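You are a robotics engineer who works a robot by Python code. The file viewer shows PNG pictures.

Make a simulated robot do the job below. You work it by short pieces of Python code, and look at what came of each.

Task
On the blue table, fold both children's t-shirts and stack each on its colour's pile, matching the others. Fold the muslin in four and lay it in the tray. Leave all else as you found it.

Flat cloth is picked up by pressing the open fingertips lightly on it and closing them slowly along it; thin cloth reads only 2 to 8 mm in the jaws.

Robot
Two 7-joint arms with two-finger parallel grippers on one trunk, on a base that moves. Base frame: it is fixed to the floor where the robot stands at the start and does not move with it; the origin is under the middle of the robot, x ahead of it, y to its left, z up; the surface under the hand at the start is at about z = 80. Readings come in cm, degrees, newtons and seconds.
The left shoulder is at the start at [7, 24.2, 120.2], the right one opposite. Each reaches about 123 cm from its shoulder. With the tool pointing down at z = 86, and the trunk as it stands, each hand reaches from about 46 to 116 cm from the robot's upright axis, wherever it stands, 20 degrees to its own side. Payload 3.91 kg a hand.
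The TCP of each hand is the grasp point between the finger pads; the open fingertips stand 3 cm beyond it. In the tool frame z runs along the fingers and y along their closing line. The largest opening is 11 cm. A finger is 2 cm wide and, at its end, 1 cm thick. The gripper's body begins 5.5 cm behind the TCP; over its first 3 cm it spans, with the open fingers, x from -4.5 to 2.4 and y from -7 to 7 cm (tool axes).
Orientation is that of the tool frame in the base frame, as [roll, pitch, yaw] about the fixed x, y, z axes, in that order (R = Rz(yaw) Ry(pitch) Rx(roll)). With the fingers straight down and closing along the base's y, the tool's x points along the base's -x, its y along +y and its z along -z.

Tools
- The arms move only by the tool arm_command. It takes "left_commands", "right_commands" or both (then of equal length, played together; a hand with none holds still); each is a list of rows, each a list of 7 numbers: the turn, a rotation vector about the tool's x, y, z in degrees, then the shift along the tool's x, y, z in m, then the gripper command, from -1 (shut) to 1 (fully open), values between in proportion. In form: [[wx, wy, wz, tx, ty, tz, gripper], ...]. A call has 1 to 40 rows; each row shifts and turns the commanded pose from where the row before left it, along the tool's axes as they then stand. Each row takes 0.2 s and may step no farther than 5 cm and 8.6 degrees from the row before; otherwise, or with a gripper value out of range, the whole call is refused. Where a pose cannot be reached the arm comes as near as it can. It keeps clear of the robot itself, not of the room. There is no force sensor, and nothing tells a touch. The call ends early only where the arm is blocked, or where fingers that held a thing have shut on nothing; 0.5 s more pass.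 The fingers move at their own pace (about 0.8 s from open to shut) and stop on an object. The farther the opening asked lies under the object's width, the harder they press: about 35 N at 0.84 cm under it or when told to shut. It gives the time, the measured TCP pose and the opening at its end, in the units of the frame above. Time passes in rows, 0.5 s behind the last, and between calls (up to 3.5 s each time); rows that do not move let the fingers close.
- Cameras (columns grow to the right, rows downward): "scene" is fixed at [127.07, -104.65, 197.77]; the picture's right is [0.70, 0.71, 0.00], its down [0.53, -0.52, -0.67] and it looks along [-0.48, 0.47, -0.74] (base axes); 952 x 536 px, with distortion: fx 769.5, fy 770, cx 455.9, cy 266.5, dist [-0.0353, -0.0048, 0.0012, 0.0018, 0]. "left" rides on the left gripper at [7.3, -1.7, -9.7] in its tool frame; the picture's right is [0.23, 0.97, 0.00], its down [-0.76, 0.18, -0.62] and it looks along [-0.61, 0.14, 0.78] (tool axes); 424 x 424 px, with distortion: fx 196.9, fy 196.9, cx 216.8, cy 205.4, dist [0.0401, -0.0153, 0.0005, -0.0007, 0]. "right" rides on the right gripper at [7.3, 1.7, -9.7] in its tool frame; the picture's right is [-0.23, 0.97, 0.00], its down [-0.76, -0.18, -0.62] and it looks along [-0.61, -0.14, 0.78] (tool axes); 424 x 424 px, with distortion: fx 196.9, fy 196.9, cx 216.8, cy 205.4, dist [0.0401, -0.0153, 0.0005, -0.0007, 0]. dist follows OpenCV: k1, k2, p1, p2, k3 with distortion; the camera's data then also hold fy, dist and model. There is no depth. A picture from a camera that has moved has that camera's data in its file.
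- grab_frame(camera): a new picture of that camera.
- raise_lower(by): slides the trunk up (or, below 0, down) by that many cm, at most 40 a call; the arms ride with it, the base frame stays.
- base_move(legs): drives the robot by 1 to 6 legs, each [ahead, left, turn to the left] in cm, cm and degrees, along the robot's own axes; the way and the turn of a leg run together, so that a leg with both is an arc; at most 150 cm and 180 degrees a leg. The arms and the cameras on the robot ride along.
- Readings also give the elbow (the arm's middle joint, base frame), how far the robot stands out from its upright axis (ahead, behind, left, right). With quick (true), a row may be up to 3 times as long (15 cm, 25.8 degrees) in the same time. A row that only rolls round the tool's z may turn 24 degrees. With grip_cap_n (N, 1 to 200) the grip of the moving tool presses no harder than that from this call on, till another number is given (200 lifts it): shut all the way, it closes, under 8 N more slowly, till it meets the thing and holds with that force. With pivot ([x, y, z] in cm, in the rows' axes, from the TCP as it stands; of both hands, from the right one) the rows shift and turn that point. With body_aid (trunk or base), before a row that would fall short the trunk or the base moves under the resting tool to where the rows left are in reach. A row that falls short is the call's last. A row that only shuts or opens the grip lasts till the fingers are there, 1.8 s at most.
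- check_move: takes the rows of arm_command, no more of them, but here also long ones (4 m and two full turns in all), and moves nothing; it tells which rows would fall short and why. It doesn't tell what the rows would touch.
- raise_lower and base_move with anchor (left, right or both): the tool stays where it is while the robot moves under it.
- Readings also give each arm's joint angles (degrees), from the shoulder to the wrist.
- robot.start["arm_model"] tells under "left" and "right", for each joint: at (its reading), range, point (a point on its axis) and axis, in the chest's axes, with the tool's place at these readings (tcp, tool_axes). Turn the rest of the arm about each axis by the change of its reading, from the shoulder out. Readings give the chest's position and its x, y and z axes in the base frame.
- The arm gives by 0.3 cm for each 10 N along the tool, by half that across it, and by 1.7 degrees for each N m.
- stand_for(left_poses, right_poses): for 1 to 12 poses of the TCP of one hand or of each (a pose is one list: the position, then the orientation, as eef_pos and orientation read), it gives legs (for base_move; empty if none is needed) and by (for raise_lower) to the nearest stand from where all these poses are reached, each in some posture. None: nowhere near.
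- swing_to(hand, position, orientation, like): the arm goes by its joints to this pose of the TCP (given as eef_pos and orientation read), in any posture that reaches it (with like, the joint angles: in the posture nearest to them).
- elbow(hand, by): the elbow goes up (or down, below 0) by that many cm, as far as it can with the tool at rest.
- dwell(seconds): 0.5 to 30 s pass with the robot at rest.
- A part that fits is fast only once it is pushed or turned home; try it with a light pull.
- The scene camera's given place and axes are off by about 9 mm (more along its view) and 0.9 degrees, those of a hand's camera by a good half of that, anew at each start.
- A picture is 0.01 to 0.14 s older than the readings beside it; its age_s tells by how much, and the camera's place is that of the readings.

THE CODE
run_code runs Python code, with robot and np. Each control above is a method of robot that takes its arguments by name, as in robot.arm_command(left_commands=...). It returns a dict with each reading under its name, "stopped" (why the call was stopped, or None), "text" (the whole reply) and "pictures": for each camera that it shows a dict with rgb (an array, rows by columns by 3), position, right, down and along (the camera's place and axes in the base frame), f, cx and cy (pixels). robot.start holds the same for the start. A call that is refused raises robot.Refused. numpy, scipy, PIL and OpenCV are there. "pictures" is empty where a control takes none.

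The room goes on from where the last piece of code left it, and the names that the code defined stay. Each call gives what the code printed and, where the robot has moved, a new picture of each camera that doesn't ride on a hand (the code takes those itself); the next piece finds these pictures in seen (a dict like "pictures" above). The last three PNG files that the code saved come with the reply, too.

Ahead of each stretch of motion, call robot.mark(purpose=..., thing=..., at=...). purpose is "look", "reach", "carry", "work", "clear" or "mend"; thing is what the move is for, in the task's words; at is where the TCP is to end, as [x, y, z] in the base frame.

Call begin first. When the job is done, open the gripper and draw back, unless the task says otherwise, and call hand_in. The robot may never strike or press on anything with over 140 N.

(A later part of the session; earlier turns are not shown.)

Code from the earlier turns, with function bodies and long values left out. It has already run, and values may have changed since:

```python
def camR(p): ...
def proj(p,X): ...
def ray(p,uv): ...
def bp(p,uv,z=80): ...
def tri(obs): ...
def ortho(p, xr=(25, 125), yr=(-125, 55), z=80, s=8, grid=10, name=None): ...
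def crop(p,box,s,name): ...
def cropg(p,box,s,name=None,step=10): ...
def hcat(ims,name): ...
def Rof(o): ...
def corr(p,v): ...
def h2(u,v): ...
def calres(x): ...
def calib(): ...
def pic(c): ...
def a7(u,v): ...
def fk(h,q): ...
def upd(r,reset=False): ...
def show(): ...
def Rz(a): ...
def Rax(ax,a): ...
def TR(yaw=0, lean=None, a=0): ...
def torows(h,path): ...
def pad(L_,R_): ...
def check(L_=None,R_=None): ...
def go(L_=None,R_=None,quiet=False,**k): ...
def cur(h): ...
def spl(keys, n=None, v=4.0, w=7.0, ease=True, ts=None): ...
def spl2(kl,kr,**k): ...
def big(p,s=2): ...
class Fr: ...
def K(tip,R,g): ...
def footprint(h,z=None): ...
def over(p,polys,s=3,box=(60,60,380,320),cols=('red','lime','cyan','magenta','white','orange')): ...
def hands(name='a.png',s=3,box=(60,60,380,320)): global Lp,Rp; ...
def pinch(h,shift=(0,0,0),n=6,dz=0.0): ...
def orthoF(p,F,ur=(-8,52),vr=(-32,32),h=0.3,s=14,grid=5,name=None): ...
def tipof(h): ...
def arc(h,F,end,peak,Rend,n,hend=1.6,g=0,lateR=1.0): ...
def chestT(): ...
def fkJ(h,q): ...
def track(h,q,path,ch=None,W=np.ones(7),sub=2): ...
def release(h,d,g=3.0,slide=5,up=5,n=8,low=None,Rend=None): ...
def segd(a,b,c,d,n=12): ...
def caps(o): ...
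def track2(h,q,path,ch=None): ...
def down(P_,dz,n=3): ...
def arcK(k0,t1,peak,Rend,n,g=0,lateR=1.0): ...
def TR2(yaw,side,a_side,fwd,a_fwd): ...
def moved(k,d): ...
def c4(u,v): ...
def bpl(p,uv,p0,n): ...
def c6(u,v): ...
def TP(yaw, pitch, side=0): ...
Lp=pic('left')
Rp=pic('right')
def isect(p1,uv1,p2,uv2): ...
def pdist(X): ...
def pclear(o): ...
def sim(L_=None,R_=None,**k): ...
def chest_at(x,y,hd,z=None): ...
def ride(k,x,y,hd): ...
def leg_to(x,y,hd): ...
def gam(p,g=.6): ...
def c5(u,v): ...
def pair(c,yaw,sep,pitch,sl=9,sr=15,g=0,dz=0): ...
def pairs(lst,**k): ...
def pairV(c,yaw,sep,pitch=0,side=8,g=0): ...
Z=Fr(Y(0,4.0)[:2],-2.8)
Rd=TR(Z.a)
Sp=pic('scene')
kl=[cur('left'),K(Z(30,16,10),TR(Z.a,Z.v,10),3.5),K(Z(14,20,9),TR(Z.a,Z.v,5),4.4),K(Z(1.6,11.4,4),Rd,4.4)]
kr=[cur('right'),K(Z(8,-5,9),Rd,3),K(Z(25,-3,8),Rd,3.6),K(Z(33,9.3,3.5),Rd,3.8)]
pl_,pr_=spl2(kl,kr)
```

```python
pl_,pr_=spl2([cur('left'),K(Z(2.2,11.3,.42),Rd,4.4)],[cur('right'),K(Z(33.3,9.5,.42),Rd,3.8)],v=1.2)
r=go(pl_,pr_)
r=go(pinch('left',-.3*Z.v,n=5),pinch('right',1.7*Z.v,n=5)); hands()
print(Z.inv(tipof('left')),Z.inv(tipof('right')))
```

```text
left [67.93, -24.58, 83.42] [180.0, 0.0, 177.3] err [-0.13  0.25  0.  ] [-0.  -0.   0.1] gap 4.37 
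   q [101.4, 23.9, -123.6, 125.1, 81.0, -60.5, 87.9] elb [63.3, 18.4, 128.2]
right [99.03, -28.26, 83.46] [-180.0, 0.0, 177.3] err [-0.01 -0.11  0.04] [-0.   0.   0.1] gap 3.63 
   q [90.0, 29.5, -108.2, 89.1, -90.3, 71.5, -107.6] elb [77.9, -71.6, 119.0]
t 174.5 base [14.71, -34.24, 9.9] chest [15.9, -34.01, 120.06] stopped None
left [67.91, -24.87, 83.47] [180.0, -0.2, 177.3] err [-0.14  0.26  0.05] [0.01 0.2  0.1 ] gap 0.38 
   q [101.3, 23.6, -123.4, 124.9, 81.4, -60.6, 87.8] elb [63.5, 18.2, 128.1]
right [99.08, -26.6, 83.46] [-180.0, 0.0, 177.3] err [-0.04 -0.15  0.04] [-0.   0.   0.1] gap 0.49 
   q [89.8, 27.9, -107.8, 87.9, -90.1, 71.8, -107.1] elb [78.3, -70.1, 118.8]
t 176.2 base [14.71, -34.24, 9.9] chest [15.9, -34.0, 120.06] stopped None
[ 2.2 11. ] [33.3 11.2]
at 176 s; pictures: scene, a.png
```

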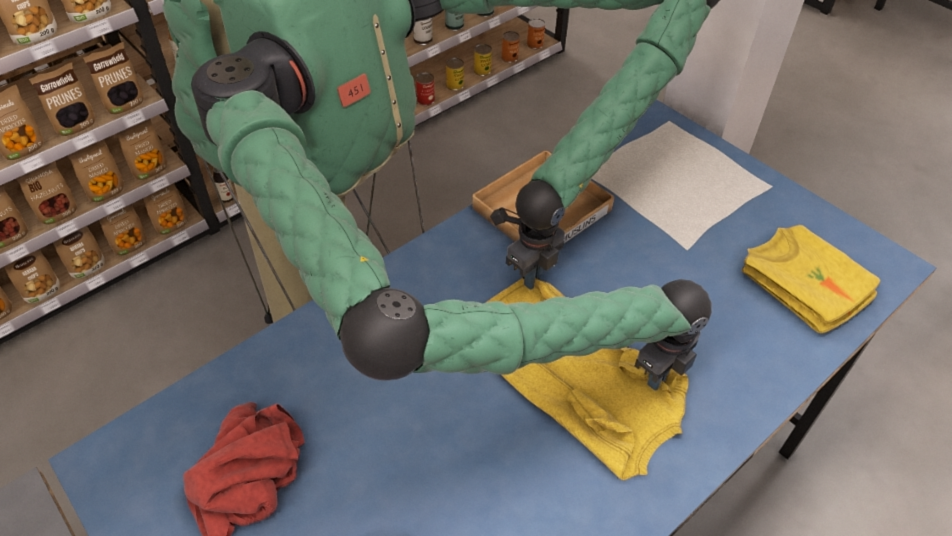

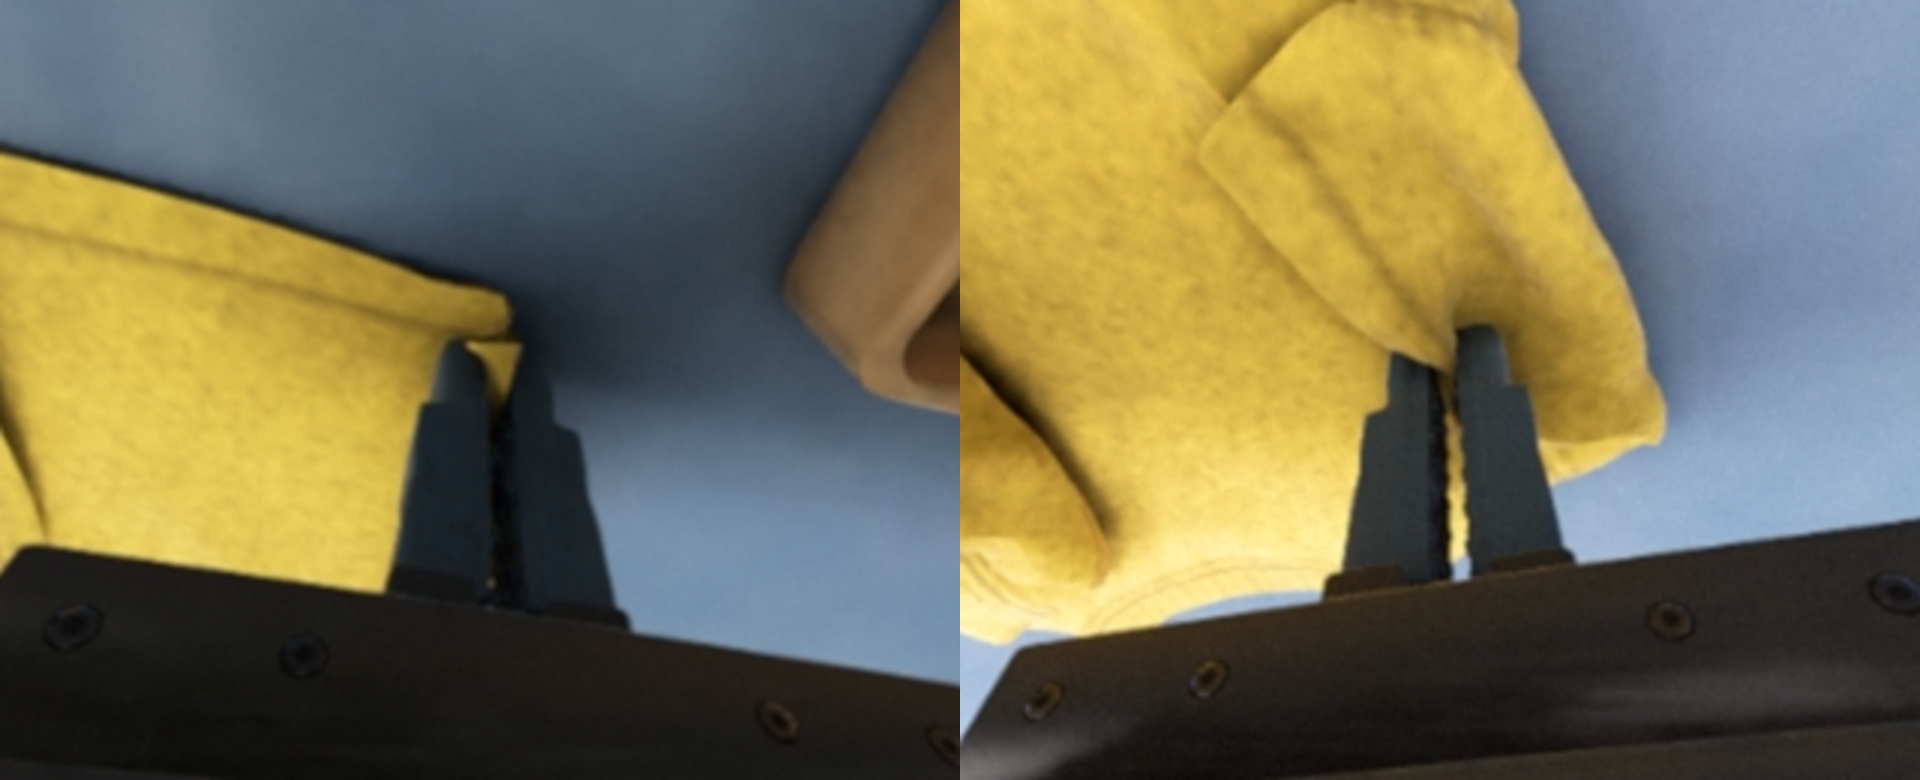

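```python
pl_=arcK(cur('left'),Z(2.0,6.0,2.0),2.0,TR(Z.a,-Z.v,40),12)
pr_=arcK(cur('right'),Z(33.3,0.3,3.2),4.0,TR(Z.a,-Z.v,35),12)
a,b=sim(pl_,pr_); check(pl_,pr_)
robot.mark(purpose='work',thing='yellow t-shirt (fold the left side in)',at=list(pr_[-1][0]))
r=go(pl_,pr_); hands(box=(0,0,424,320),s=2)
Sp=pic('scene'); hcat([orthoF(p,Z,ur=(-5,50),vr=(-15,22),s=16,h=.8) for p in (Sp,Lp,Rp)],'b.png')
```

```text
min clearance 14.6 (parts 2,4) at row 0
L elbow min z 127.9 at [ 64.33  17.36 127.88] end [ 70.37  -6.51 131.55] miss 0.0 
   qmin [ 101.   -4. -128.  112.   82.  -89.   87.] qmax [ 106.   22. -123.  123.   96.  -62.   96.] qend [ 105.   -4. -128.  112.   96.  -89.   96.]
R elbow min z 112.9 at [ 68.71 -88.86 112.86] end [ 68.71 -88.86 112.86] miss 0.0 
   qmin [  79.   28. -107.   87.  -89.   48. -131.] qmax [  89.   50.  -95.   97.  -76.   71. -109.] qend [  79.   50.  -95.   97.  -76.   48. -131.]
pillar clearance 21.4 at row 0
left 12 rows; max step 0.013 5.2
right 12 rows; max step 0.026 4.6
every row is in reach
left [67.36, -31.83, 84.31] [139.8, 0.2, 177.3] err [-0.15  0.21  0.01] [ 0.19 -0.21  0.1 ] gap 0.36 
   q [105.6, -3.8, -127.7, 113.8, 95.7, -88.5, 97.7] elb [70.1, -6.4, 132.4]
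right [98.47, -39.25, 85.62] [145.0, 0.1, 177.1] err [-0.03 -0.19 -0.04] [-0.  -0.1 -0.1] gap 0.47 
   q [80.3, 50.9, -96.2, 98.4, -77.3, 47.6, -128.7] elb [68.4, -89.6, 113.5]
t 179.3 base [14.71, -34.24, 9.9] chest [15.89, -34.42, 120.08] stopped None
at 179 s; pictures: scene, a.png, b.png
```

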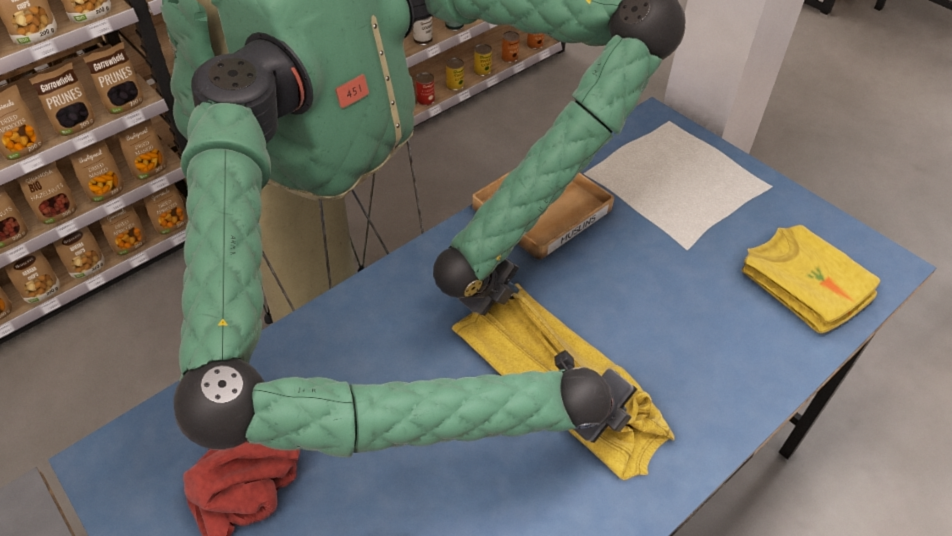

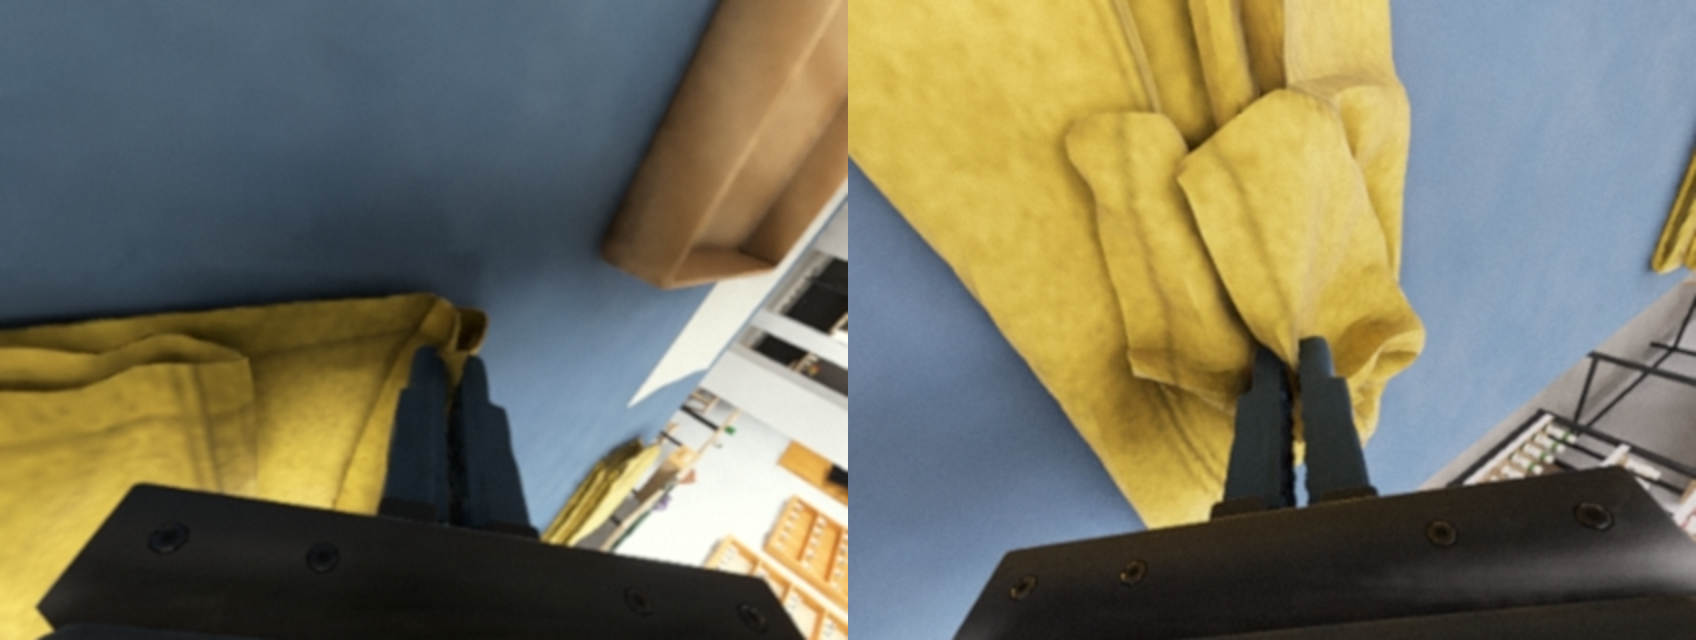

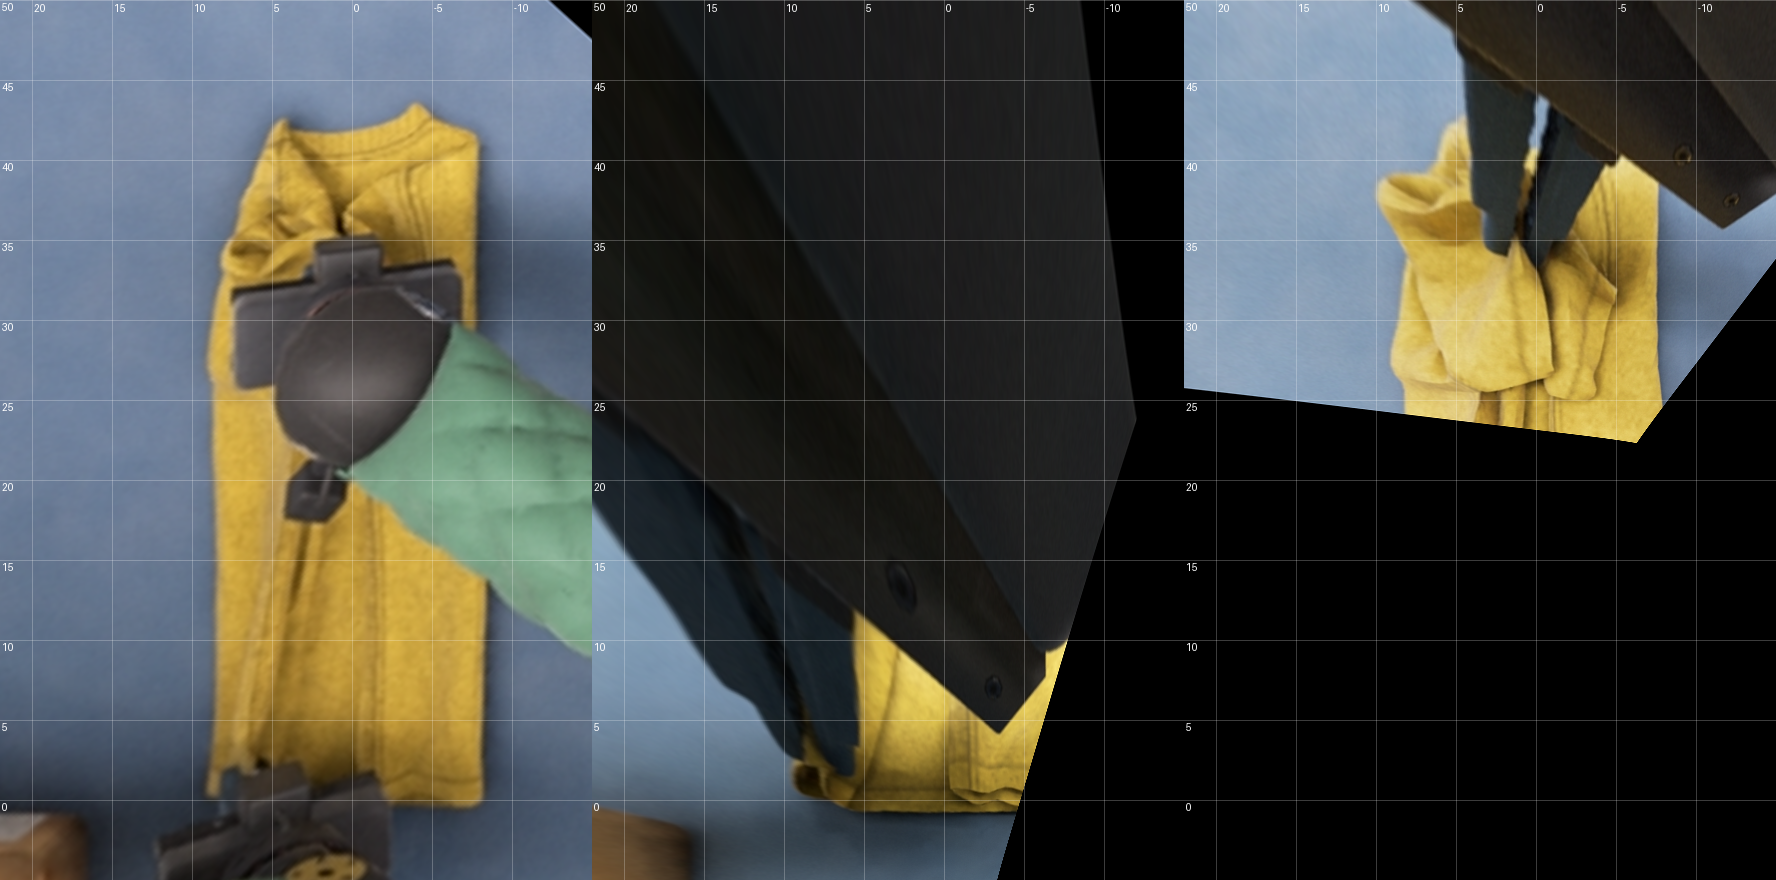

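```python
pl_=spl([cur('left'),K(Z(2.0,7.6,2.0),TR(Z.a,-Z.v,35),0)],n=8)
pr_=arcK(cur('right'),Z(33.5,11.6,1.6),2.5,TR(Z.a,-Z.v,10),9)
e=pr_[-1]
pr_+=[(e[0],e[1],2.0),(e[0],e[1],3.5),(e[0],e[1],3.5)]
pr_+=spl([pr_[-1],K(Z(33.5,10.5,5.5),e[1],3.5),K(Z(33,6,6.5),TR(Z.a,-Z.v,25),3.5)],n=5)
a,b=sim(pl_,pr_); check(pl_,pr_)
robot.mark(purpose='mend',thing='yellow t-shirt (free the back from the sleeve pinch)',at=list(pr_[-1][0]))
r=go(pl_,pr_); hands(box=(0,0,424,320),s=2)
Sp=pic('scene'); hcat([orthoF(p,Z,ur=(-5,50),vr=(-15,22),s=16,h=.8) for p in (Sp,Rp)],'b.png')
```

```text
min clearance 14.3 (parts 1,4) at row 16
L elbow min z 131.8 at [ 70.33  -6.47 131.77] end [ 69.93  -2.86 132.15] miss 0.0 
   qmin [ 105.   -4. -128.  112.   93.  -88.   95.] qmax [ 105.    0. -127.  115.   96.  -85.   96.] qend [ 105.    0. -127.  115.   93.  -85.   95.]
R elbow min z 113.4 at [ 69.2  -88.75 113.43] end [ 73.19 -83.09 116.73] miss 0.0 
   qmin [  80.   31. -105.   88.  -88.   49. -129.] qmax [  90.   50.  -96.   97.  -77.   66. -111.] qend [  86.   43.  -99.   96.  -82.   56. -118.]
pillar clearance 41.4 at row 9
left 17 rows; max step 0.003 0.8
right 17 rows; max step 0.033 5.4
every row is in reach
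left [67.42, -29.99, 84.43] [144.9, 0.0, 177.3] err [-0.18  0.25 -0.03] [ 0.1 -0.   0.1] gap 0.36 
   q [105.8, 0.3, -127.3, 116.4, 93.2, -84.9, 96.9] elb [69.6, -2.6, 132.7]
right [98.41, -33.04, 89.15] [155.0, 0.3, 177.2] err [-0.1  -0.14 -0.07] [-0.01 -0.3  -0.  ] gap 3.48 
   q [87.1, 43.5, -99.8, 98.0, -83.7, 55.5, -116.4] elb [72.8, -83.7, 117.4]
t 183.8 base [14.71, -34.23, 9.9] chest [15.9, -34.32, 120.05] stopped None
at 184 s; pictures: scene, a.png, b.png
```

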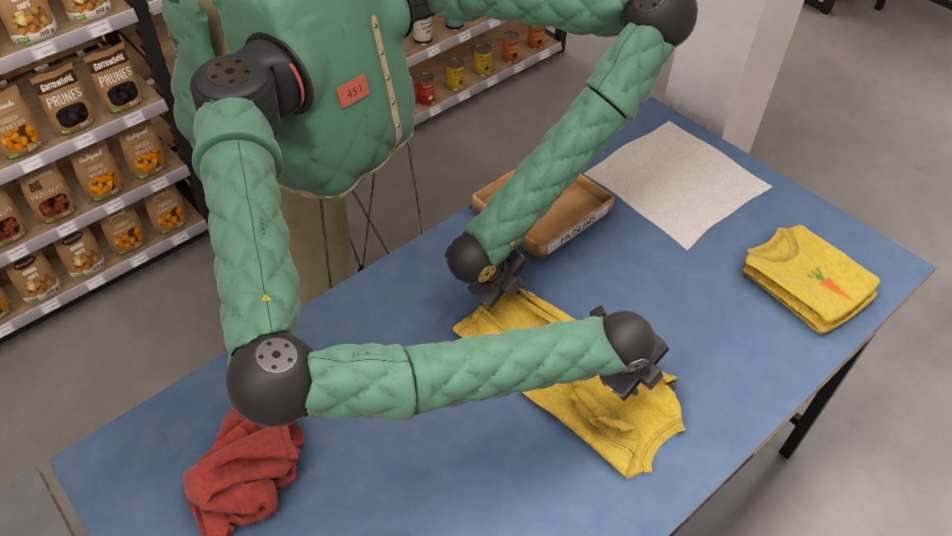

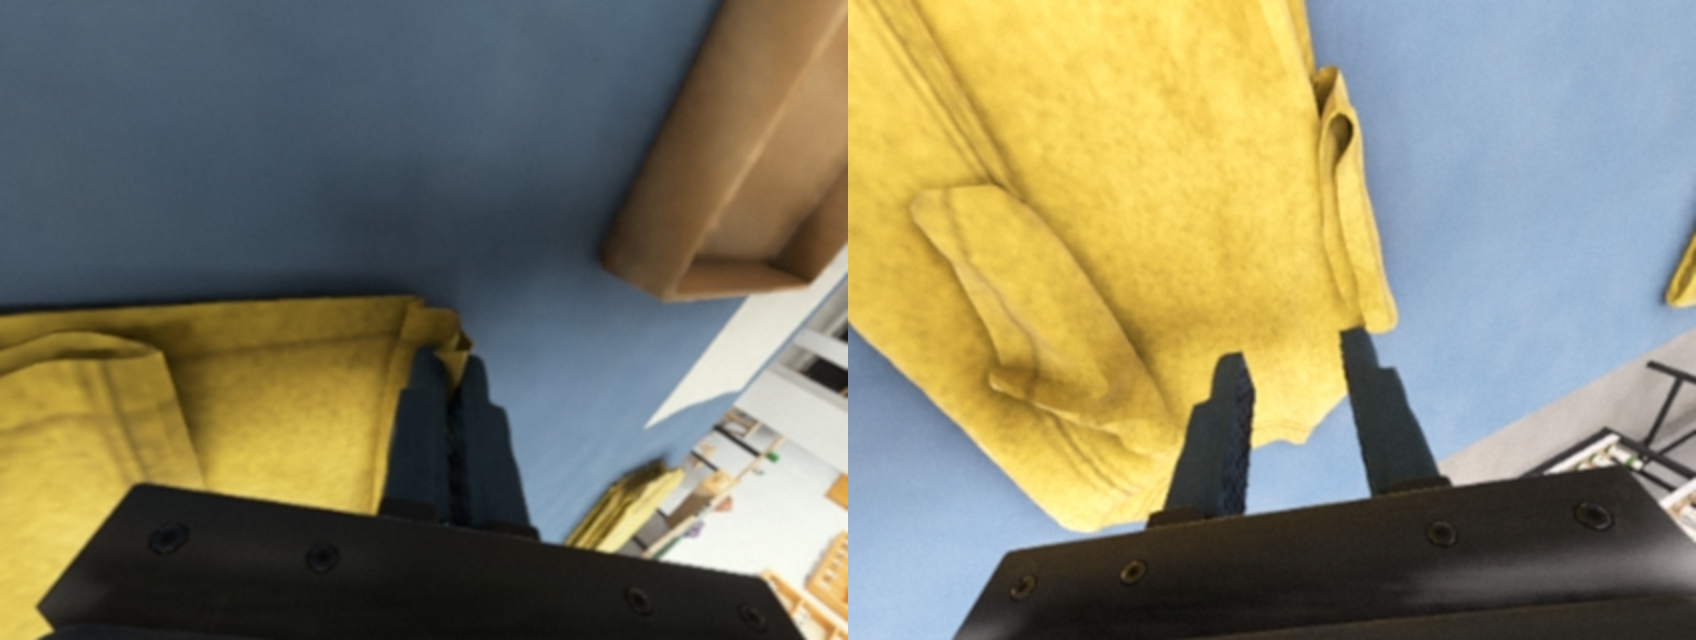

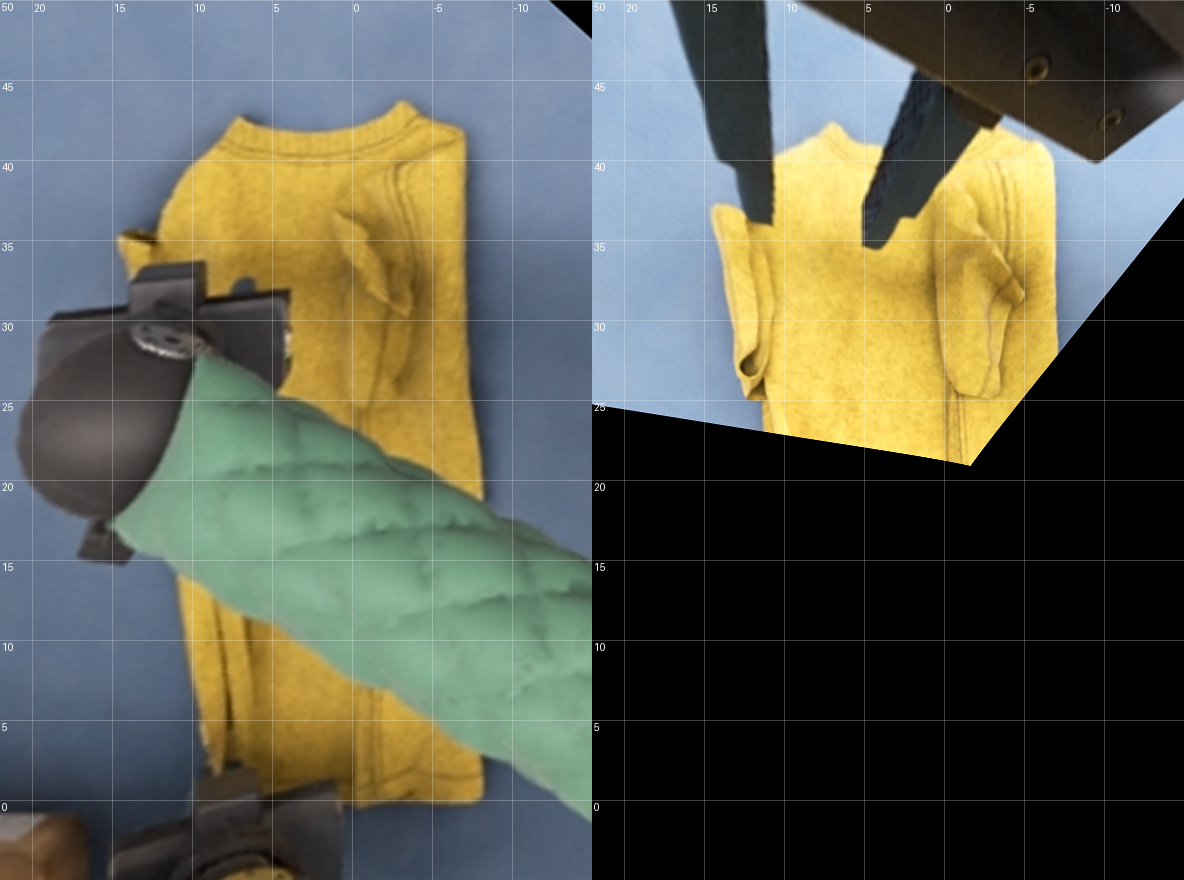

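```python
Rc_=TR(Z.a,-Z.v,15)
pr_=spl([cur('right'),K(Z(33.7,10.4,3.2),Rc_,3.5),K(Z(33.7,13.2,2.4),Rc_,3.5),K(Z(33.7,13.6,1.5),Rc_,3.5)],v=1.3)
r=go(None,pr_); Rpa=pic('right')
hcat([over(Rpa,[])],'b.png')
```

```text
left [67.44, -30.06, 84.42] [144.8, 0.0, 177.2] err [-0.16  0.18 -0.04] [ 0.2  -0.01 -0.  ] gap 0.36 
   q [105.8, 0.1, -127.2, 116.4, 93.3, -85.0, 97.0] elb [69.7, -2.7, 132.7]
right [99.61, -24.97, 84.39] [165.0, 0.3, 177.3] err [ 0.01 -0.12 -0.01] [-0.01 -0.3   0.1 ] gap 3.48 
   q [86.8, 31.7, -103.0, 89.8, -88.4, 60.8, -110.3] elb [77.2, -73.5, 116.6]
t 186.2 base [14.71, -34.24, 9.9] chest [15.96, -34.22, 120.05] stopped None
at 187 s; pictures: scene, b.png
```

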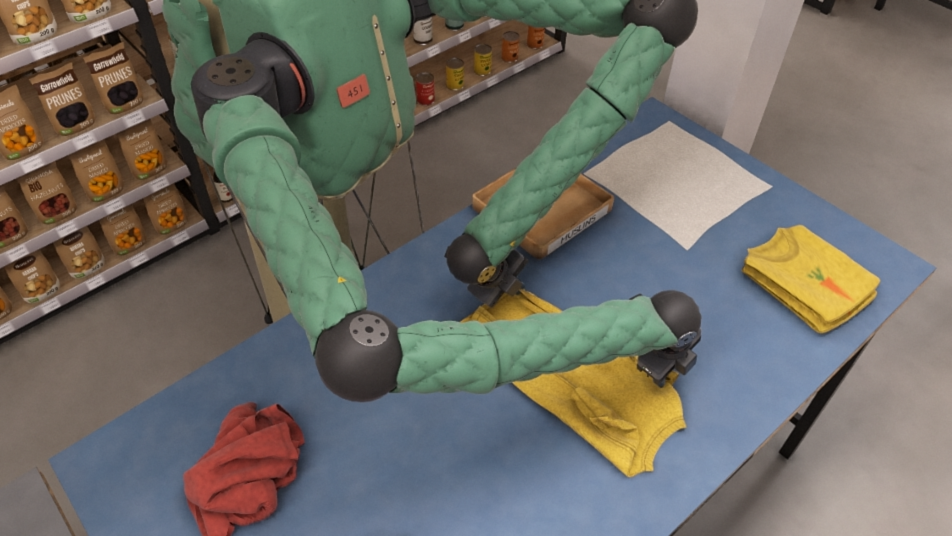

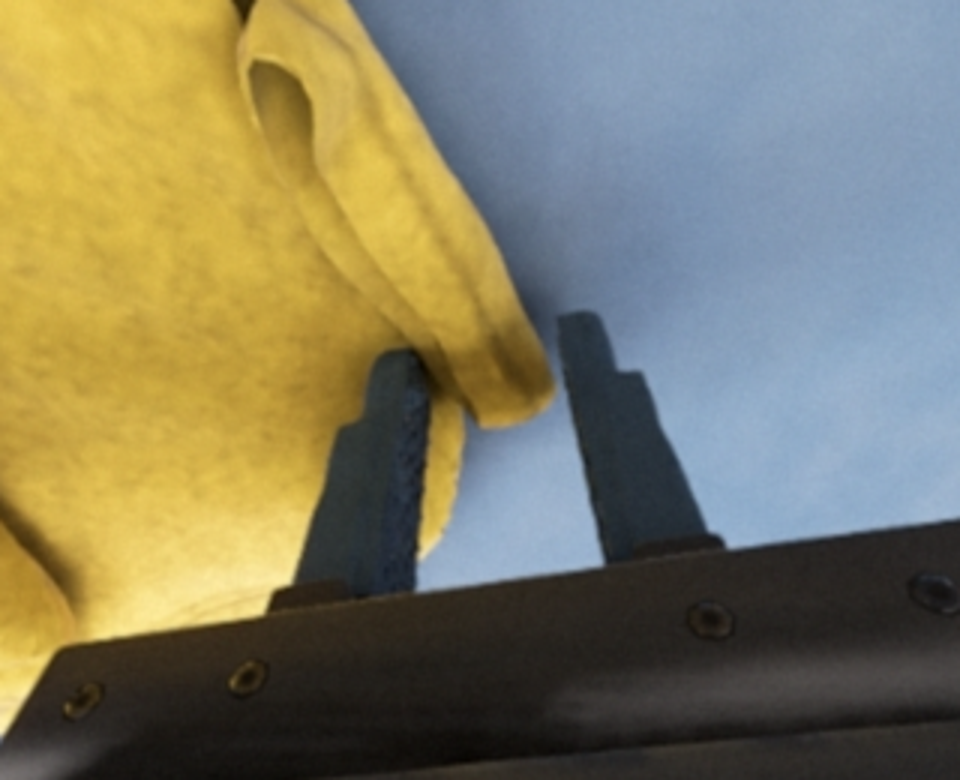

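```python
r=go(None,pinch('right',-1.5*Rc_[:,1],n=4))
pr_=spl([cur('right'),K(Z(33.7,16,3),TR(Z.a,-Z.v,5),0),K(Z(33,23.3,4),TR(Z.a,Z.v,10),0)],v=2.2)
a,b=sim(None,pr_)
r=go(None,pr_); hands(box=(0,0,424,320),s=2)
Sp=pic('scene'); hcat([orthoF(p,Z,ur=(-5,50),vr=(-15,28),s=16,h=.8) for p in (Sp,Rp)],'b.png')
```

```text
left [67.44, -30.06, 84.42] [144.8, 0.0, 177.3] err [-0.16  0.18 -0.04] [ 0.2  -0.01  0.1 ] gap 0.36 
   q [105.8, 0.1, -127.2, 116.4, 93.3, -85.0, 97.0] elb [69.7, -2.7, 132.7]
right [99.53, -26.43, 83.94] [164.9, 0.0, 177.3] err [ 0.   -0.13 -0.07] [ 0.1 -0.   0.1] gap 0.3 
   q [87.0, 32.9, -103.9, 90.4, -87.8, 60.1, -111.1] elb [76.9, -74.6, 116.8]
t 187.8 base [14.71, -34.24, 9.9] chest [15.95, -34.24, 120.07] stopped None
min clearance 10.7 (parts 1,1) at row 7
L elbow min z 132.0 at [ 70.01  -2.76 132.04] end [ 70.01  -2.76 132.04] miss 0.0 
   qmin [ 105.   -0. -127.  115.   93.  -85.   95.] qmax [ 105.   -0. -127.  115.   93.  -85.   95.] qend [ 105.   -0. -127.  115.   93.  -85.   95.]
R elbow min z 116.6 at [ 77.5  -73.01 116.62] end [ 80.08 -54.17 120.52] miss 0.0 
   qmin [  87.   11. -110.   73.  -87.   61. -112.] qmax [  92.   31. -104.   88.  -85.   82. -106.] qend [  92.   11. -110.   73.  -85.   82. -106.]
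pillar clearance 41.3 at row 0
left [67.44, -30.03, 84.42] [144.8, 0.0, 177.2] err [-0.16  0.21 -0.04] [ 0.2  -0.01 -0.  ] gap 0.36 
   q [105.8, 0.0, -127.2, 116.3, 93.4, -85.1, 97.1] elb [69.7, -2.9, 132.7]
right [99.45, -13.98, 86.93] [-169.8, 0.1, 177.2] err [ 0.01 -0.15 -0.02] [-0.2  -0.09 -0.  ] gap 0.29 
   q [92.2, 11.8, -108.9, 75.0, -86.3, 82.3, -104.7] elb [79.9, -55.0, 121.0]
t 189.8 base [14.71, -34.24, 9.9] chest [15.98, -34.01, 120.07] stopped None
at 190 s; pictures: scene, a.png, b.png
```

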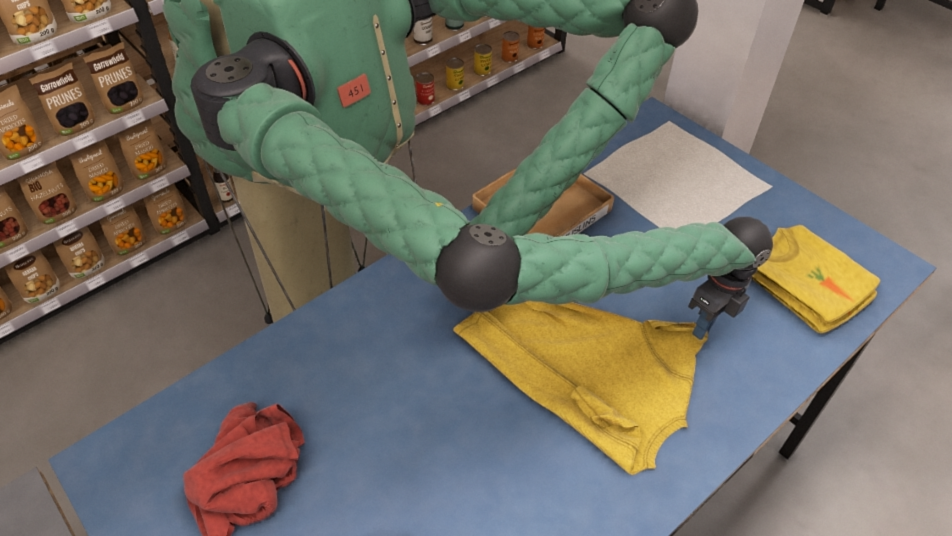

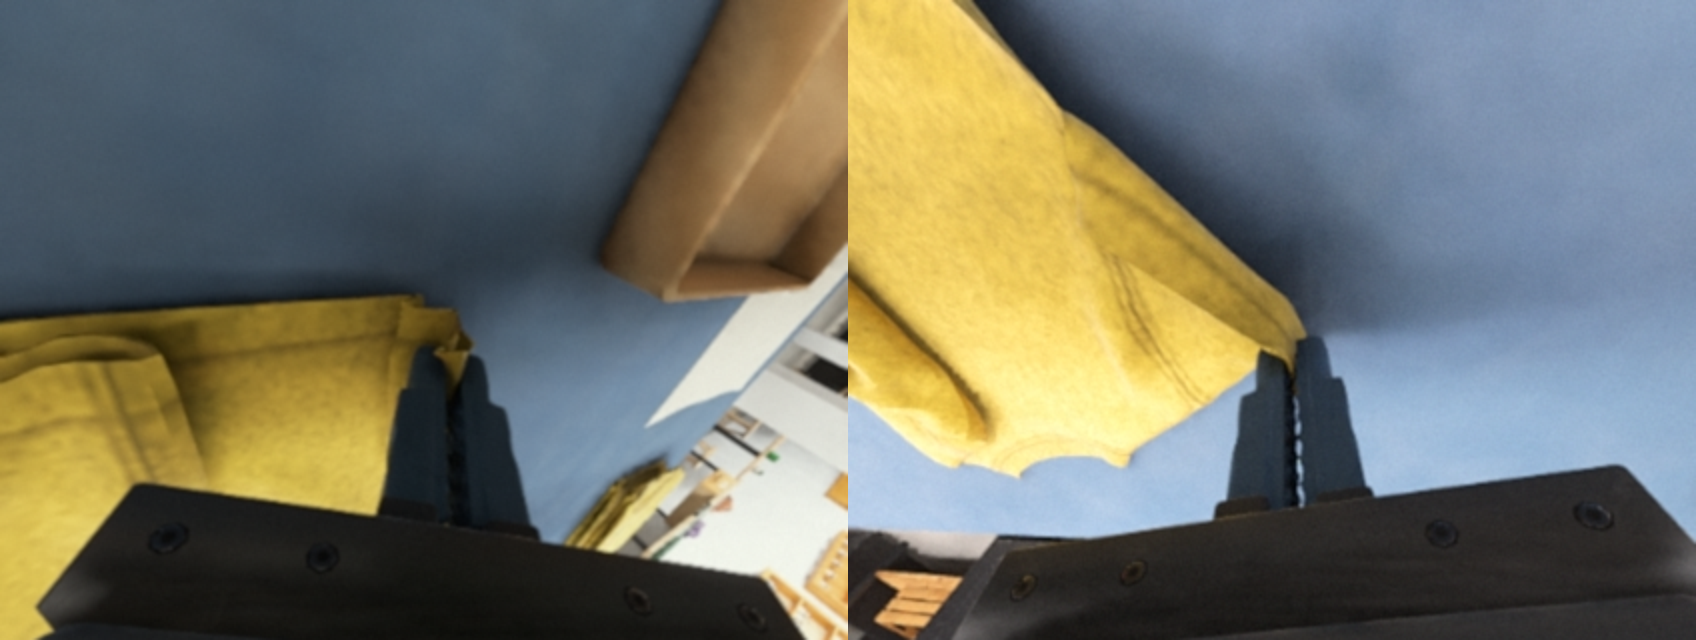

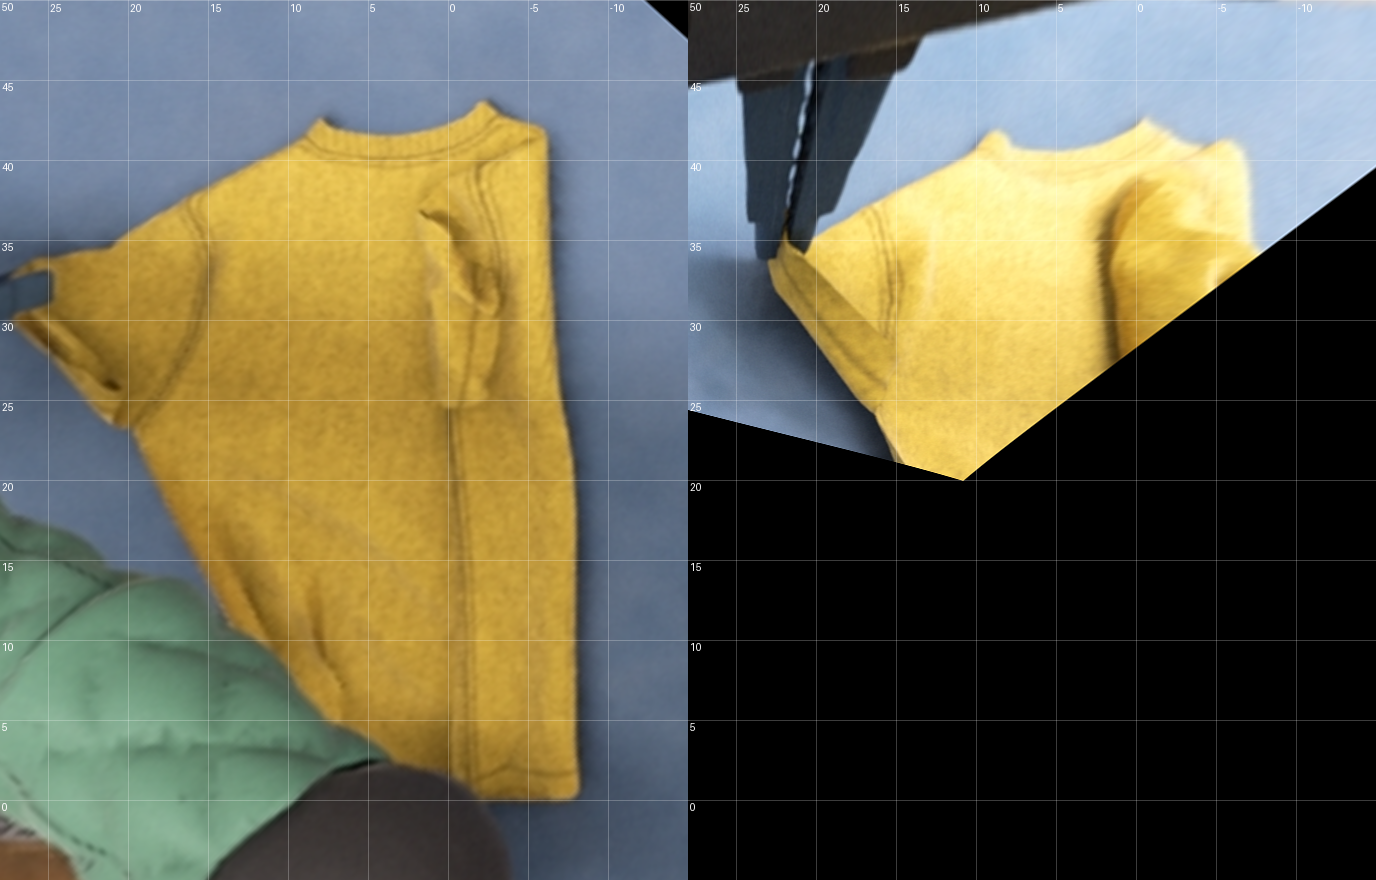

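```python
pr_=arcK(cur('right'),Z(33.6,1.0,3.0),6.5,TR(Z.a,-Z.v,38),12)
pl_=spl([cur('left'),K(Z(2.0,7.6,2.8),TR(Z.a,-Z.v,38),0),K(Z(2.0,7.4,2.0),TR(Z.a,-Z.v,42),0)],n=12)
a,b=sim(pl_,pr_); check(pl_,pr_)
robot.mark(purpose='work',thing='yellow t-shirt (fold the left side in)',at=list(pr_[-1][0]))
r=go(pl_,pr_); hands(box=(0,0,424,320),s=2)
Sp=pic('scene'); hcat([orthoF(p,Z,ur=(-5,50),vr=(-15,22),s=16,h=.8) for p in (Sp,Lp,Rp)],'b.png')
```

```text
min clearance 11.1 (parts 1,1) at row 0
L elbow min z 131.8 at [ 70.4   -6.35 131.79] end [ 70.4   -6.35 131.79] miss 0.0 
   qmin [ 105.   -4. -129.  112.   94.  -90.   96.] qmax [ 106.   -0. -127.  115.   96.  -85.   96.] qend [ 105.   -4. -129.  112.   96.  -90.   96.]
R elbow min z 111.7 at [ 68.59 -88.86 111.71] end [ 68.59 -88.86 111.71] miss 0.0 
   qmin [  77.   12. -108.   74.  -86.   47. -133.] qmax [  93.   50.  -93.   97.  -74.   81. -106.] qend [  77.   50.  -93.   96.  -74.   47. -133.]
pillar clearance 41.3 at row 0
left 12 rows; max step 0.003 0.7
right 12 rows; max step 0.049 6.3
every row is in reach
left [67.44, -30.52, 84.22] [138.1, 0.0, 177.2] err [-0.13  0.2  -0.01] [-0.1  0.  -0. ] gap 0.36 
   q [105.8, -3.4, -128.6, 114.2, 95.5, -89.4, 97.4] elb [70.0, -6.0, 132.5]
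right [98.82, -38.57, 85.34] [142.1, 0.2, 177.1] err [-0.01 -0.07 -0.02] [-0.11 -0.19 -0.1 ] gap 0.29 
   q [78.7, 50.7, -94.8, 97.7, -75.4, 45.7, -131.0] elb [68.4, -89.4, 112.5]
t 193.7 base [14.71, -34.24, 9.9] chest [15.9, -34.41, 119.99] stopped None
at 194 s; pictures: scene, a.png, b.png
```

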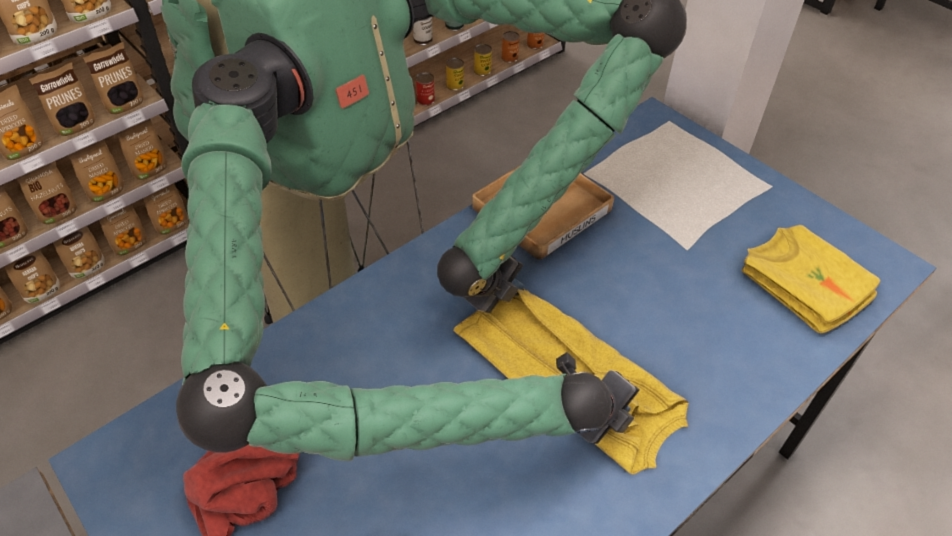

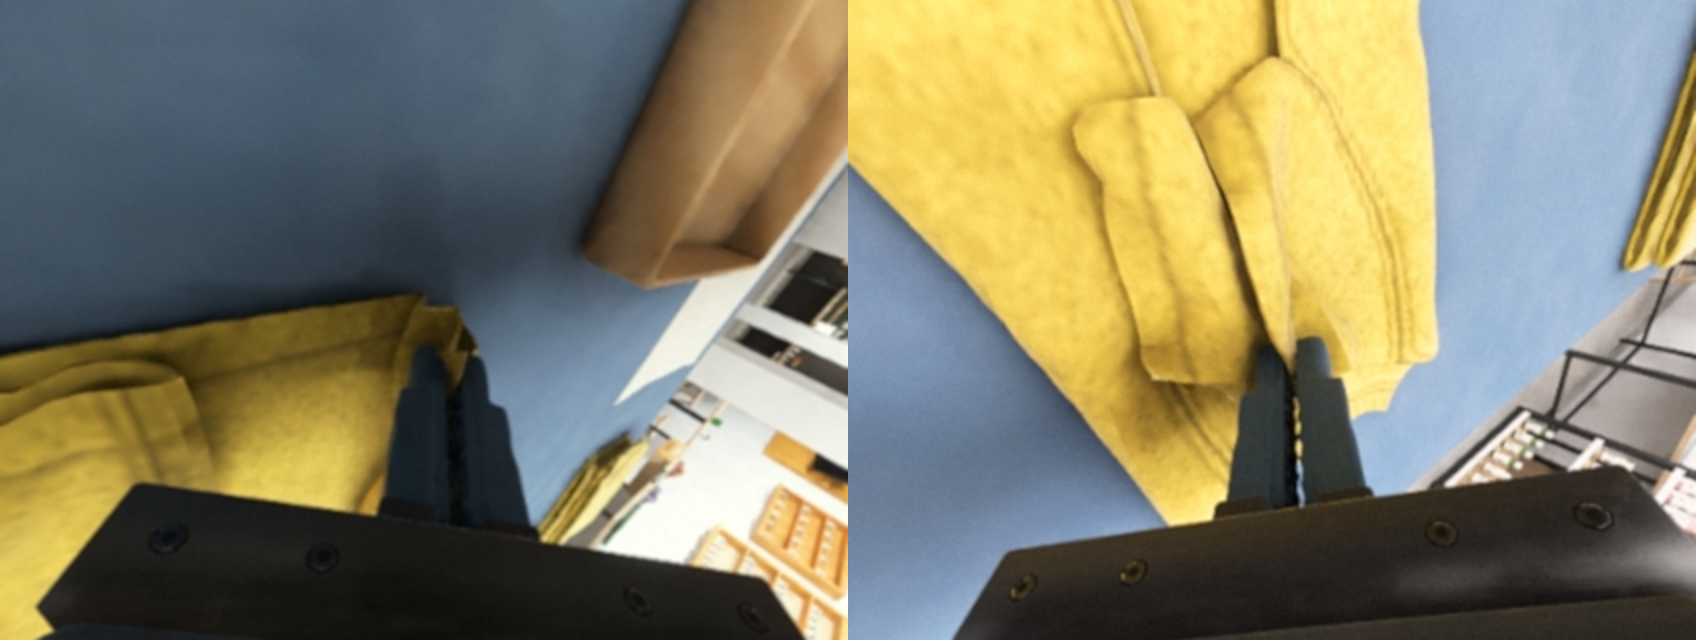

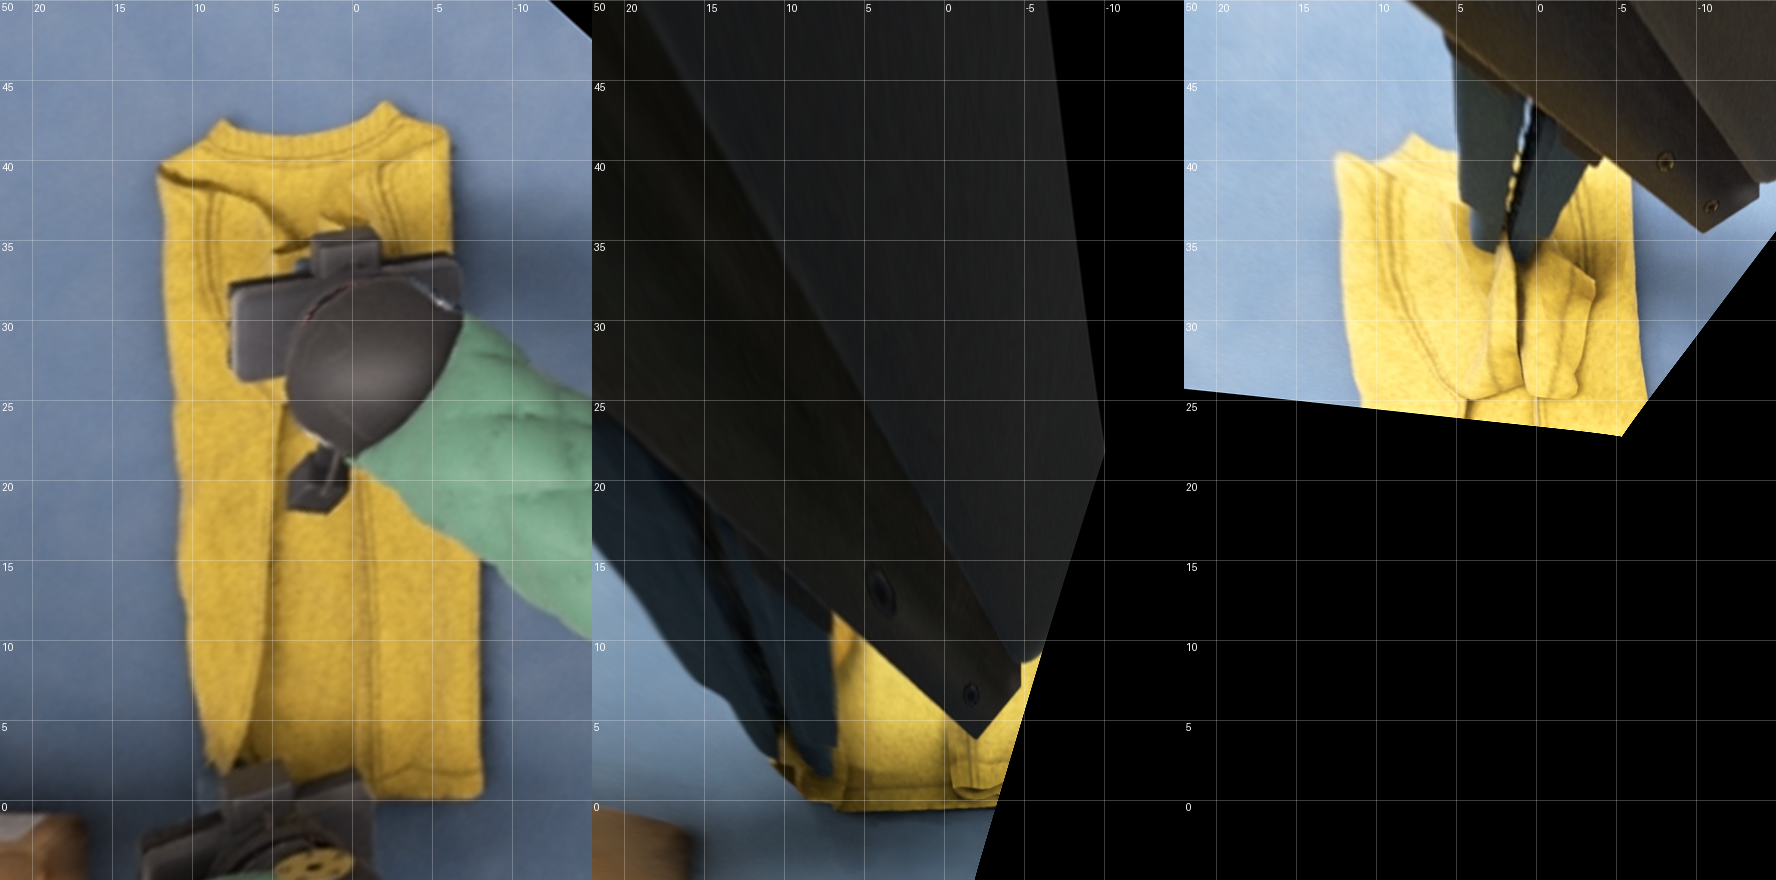

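```python
pl_=release('left',-Z.v,g=3.4,low=2.2,slide=3,Rend=TR(Z.a-10,-Z.v,20),n=7); pr_=release('right',-Z.v,g=3.0,low=3.1,slide=3,Rend=TR(Z.a-10,-Z.v,18),n=7)
a,b=sim(pl_,pr_); check(pl_,pr_)
robot.mark(purpose='clear',thing='yellow t-shirt (let go of the left side)',at=list(pr_[-1][0]))
r=go(pl_,pr_); hands(box=(0,0,424,320),s=2)
Sp=pic('scene'); hcat([orthoF(p,Z,ur=(-5,50),vr=(-15,22),s=16,h=.8) for p in (Sp,Lp,Rp)],'b.png')
```

```text
min clearance 15.1 (parts 1,4) at row 0
L elbow min z 132.1 at [ 70.26  -7.27 132.11] end [ 68.45   2.78 134.04] miss 0.0 
   qmin [ 105.   -5. -129.  112.   94.  -90.   83.] qmax [ 107.    6. -118.  118.   97.  -79.   96.] qend [ 107.    6. -118.  118.   95.  -79.   83.]
R elbow min z 112.1 at [ 68.98 -88.76 112.07] end [ 70.3  -87.93 119.26] miss 0.0 
   qmin [  78.   49. -101.   96.  -82.   46. -133.] qmax [  90.   52.  -94.   98.  -74.   63. -111.] qend [  90.   49. -101.   98.  -82.   63. -111.]
pillar clearance 35.7 at row 9
left 10 rows; max step 0.018 5.1
right 10 rows; max step 0.018 4.8
every row is in reach
left [67.28, -33.7, 90.85] [160.2, -3.5, 167.9] err [-0.14  0.15  0.03] [0.1  0.08 0.1 ] gap 3.36 
   q [107.7, 6.6, -118.4, 119.9, 94.8, -78.9, 84.8] elb [68.1, 2.9, 134.9]
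right [98.65, -41.91, 91.6] [162.3, -3.0, 167.8] err [-0.02 -0.15  0.01] [-0.06 -0.06  0.12] gap 2.98 
   q [90.5, 49.6, -100.8, 99.8, -83.2, 63.5, -109.7] elb [69.8, -88.5, 119.7]
t 196.3 base [14.71, -34.24, 9.9] chest [15.87, -34.34, 120.02] stopped None
at 196 s; pictures: scene, a.png, b.png
```

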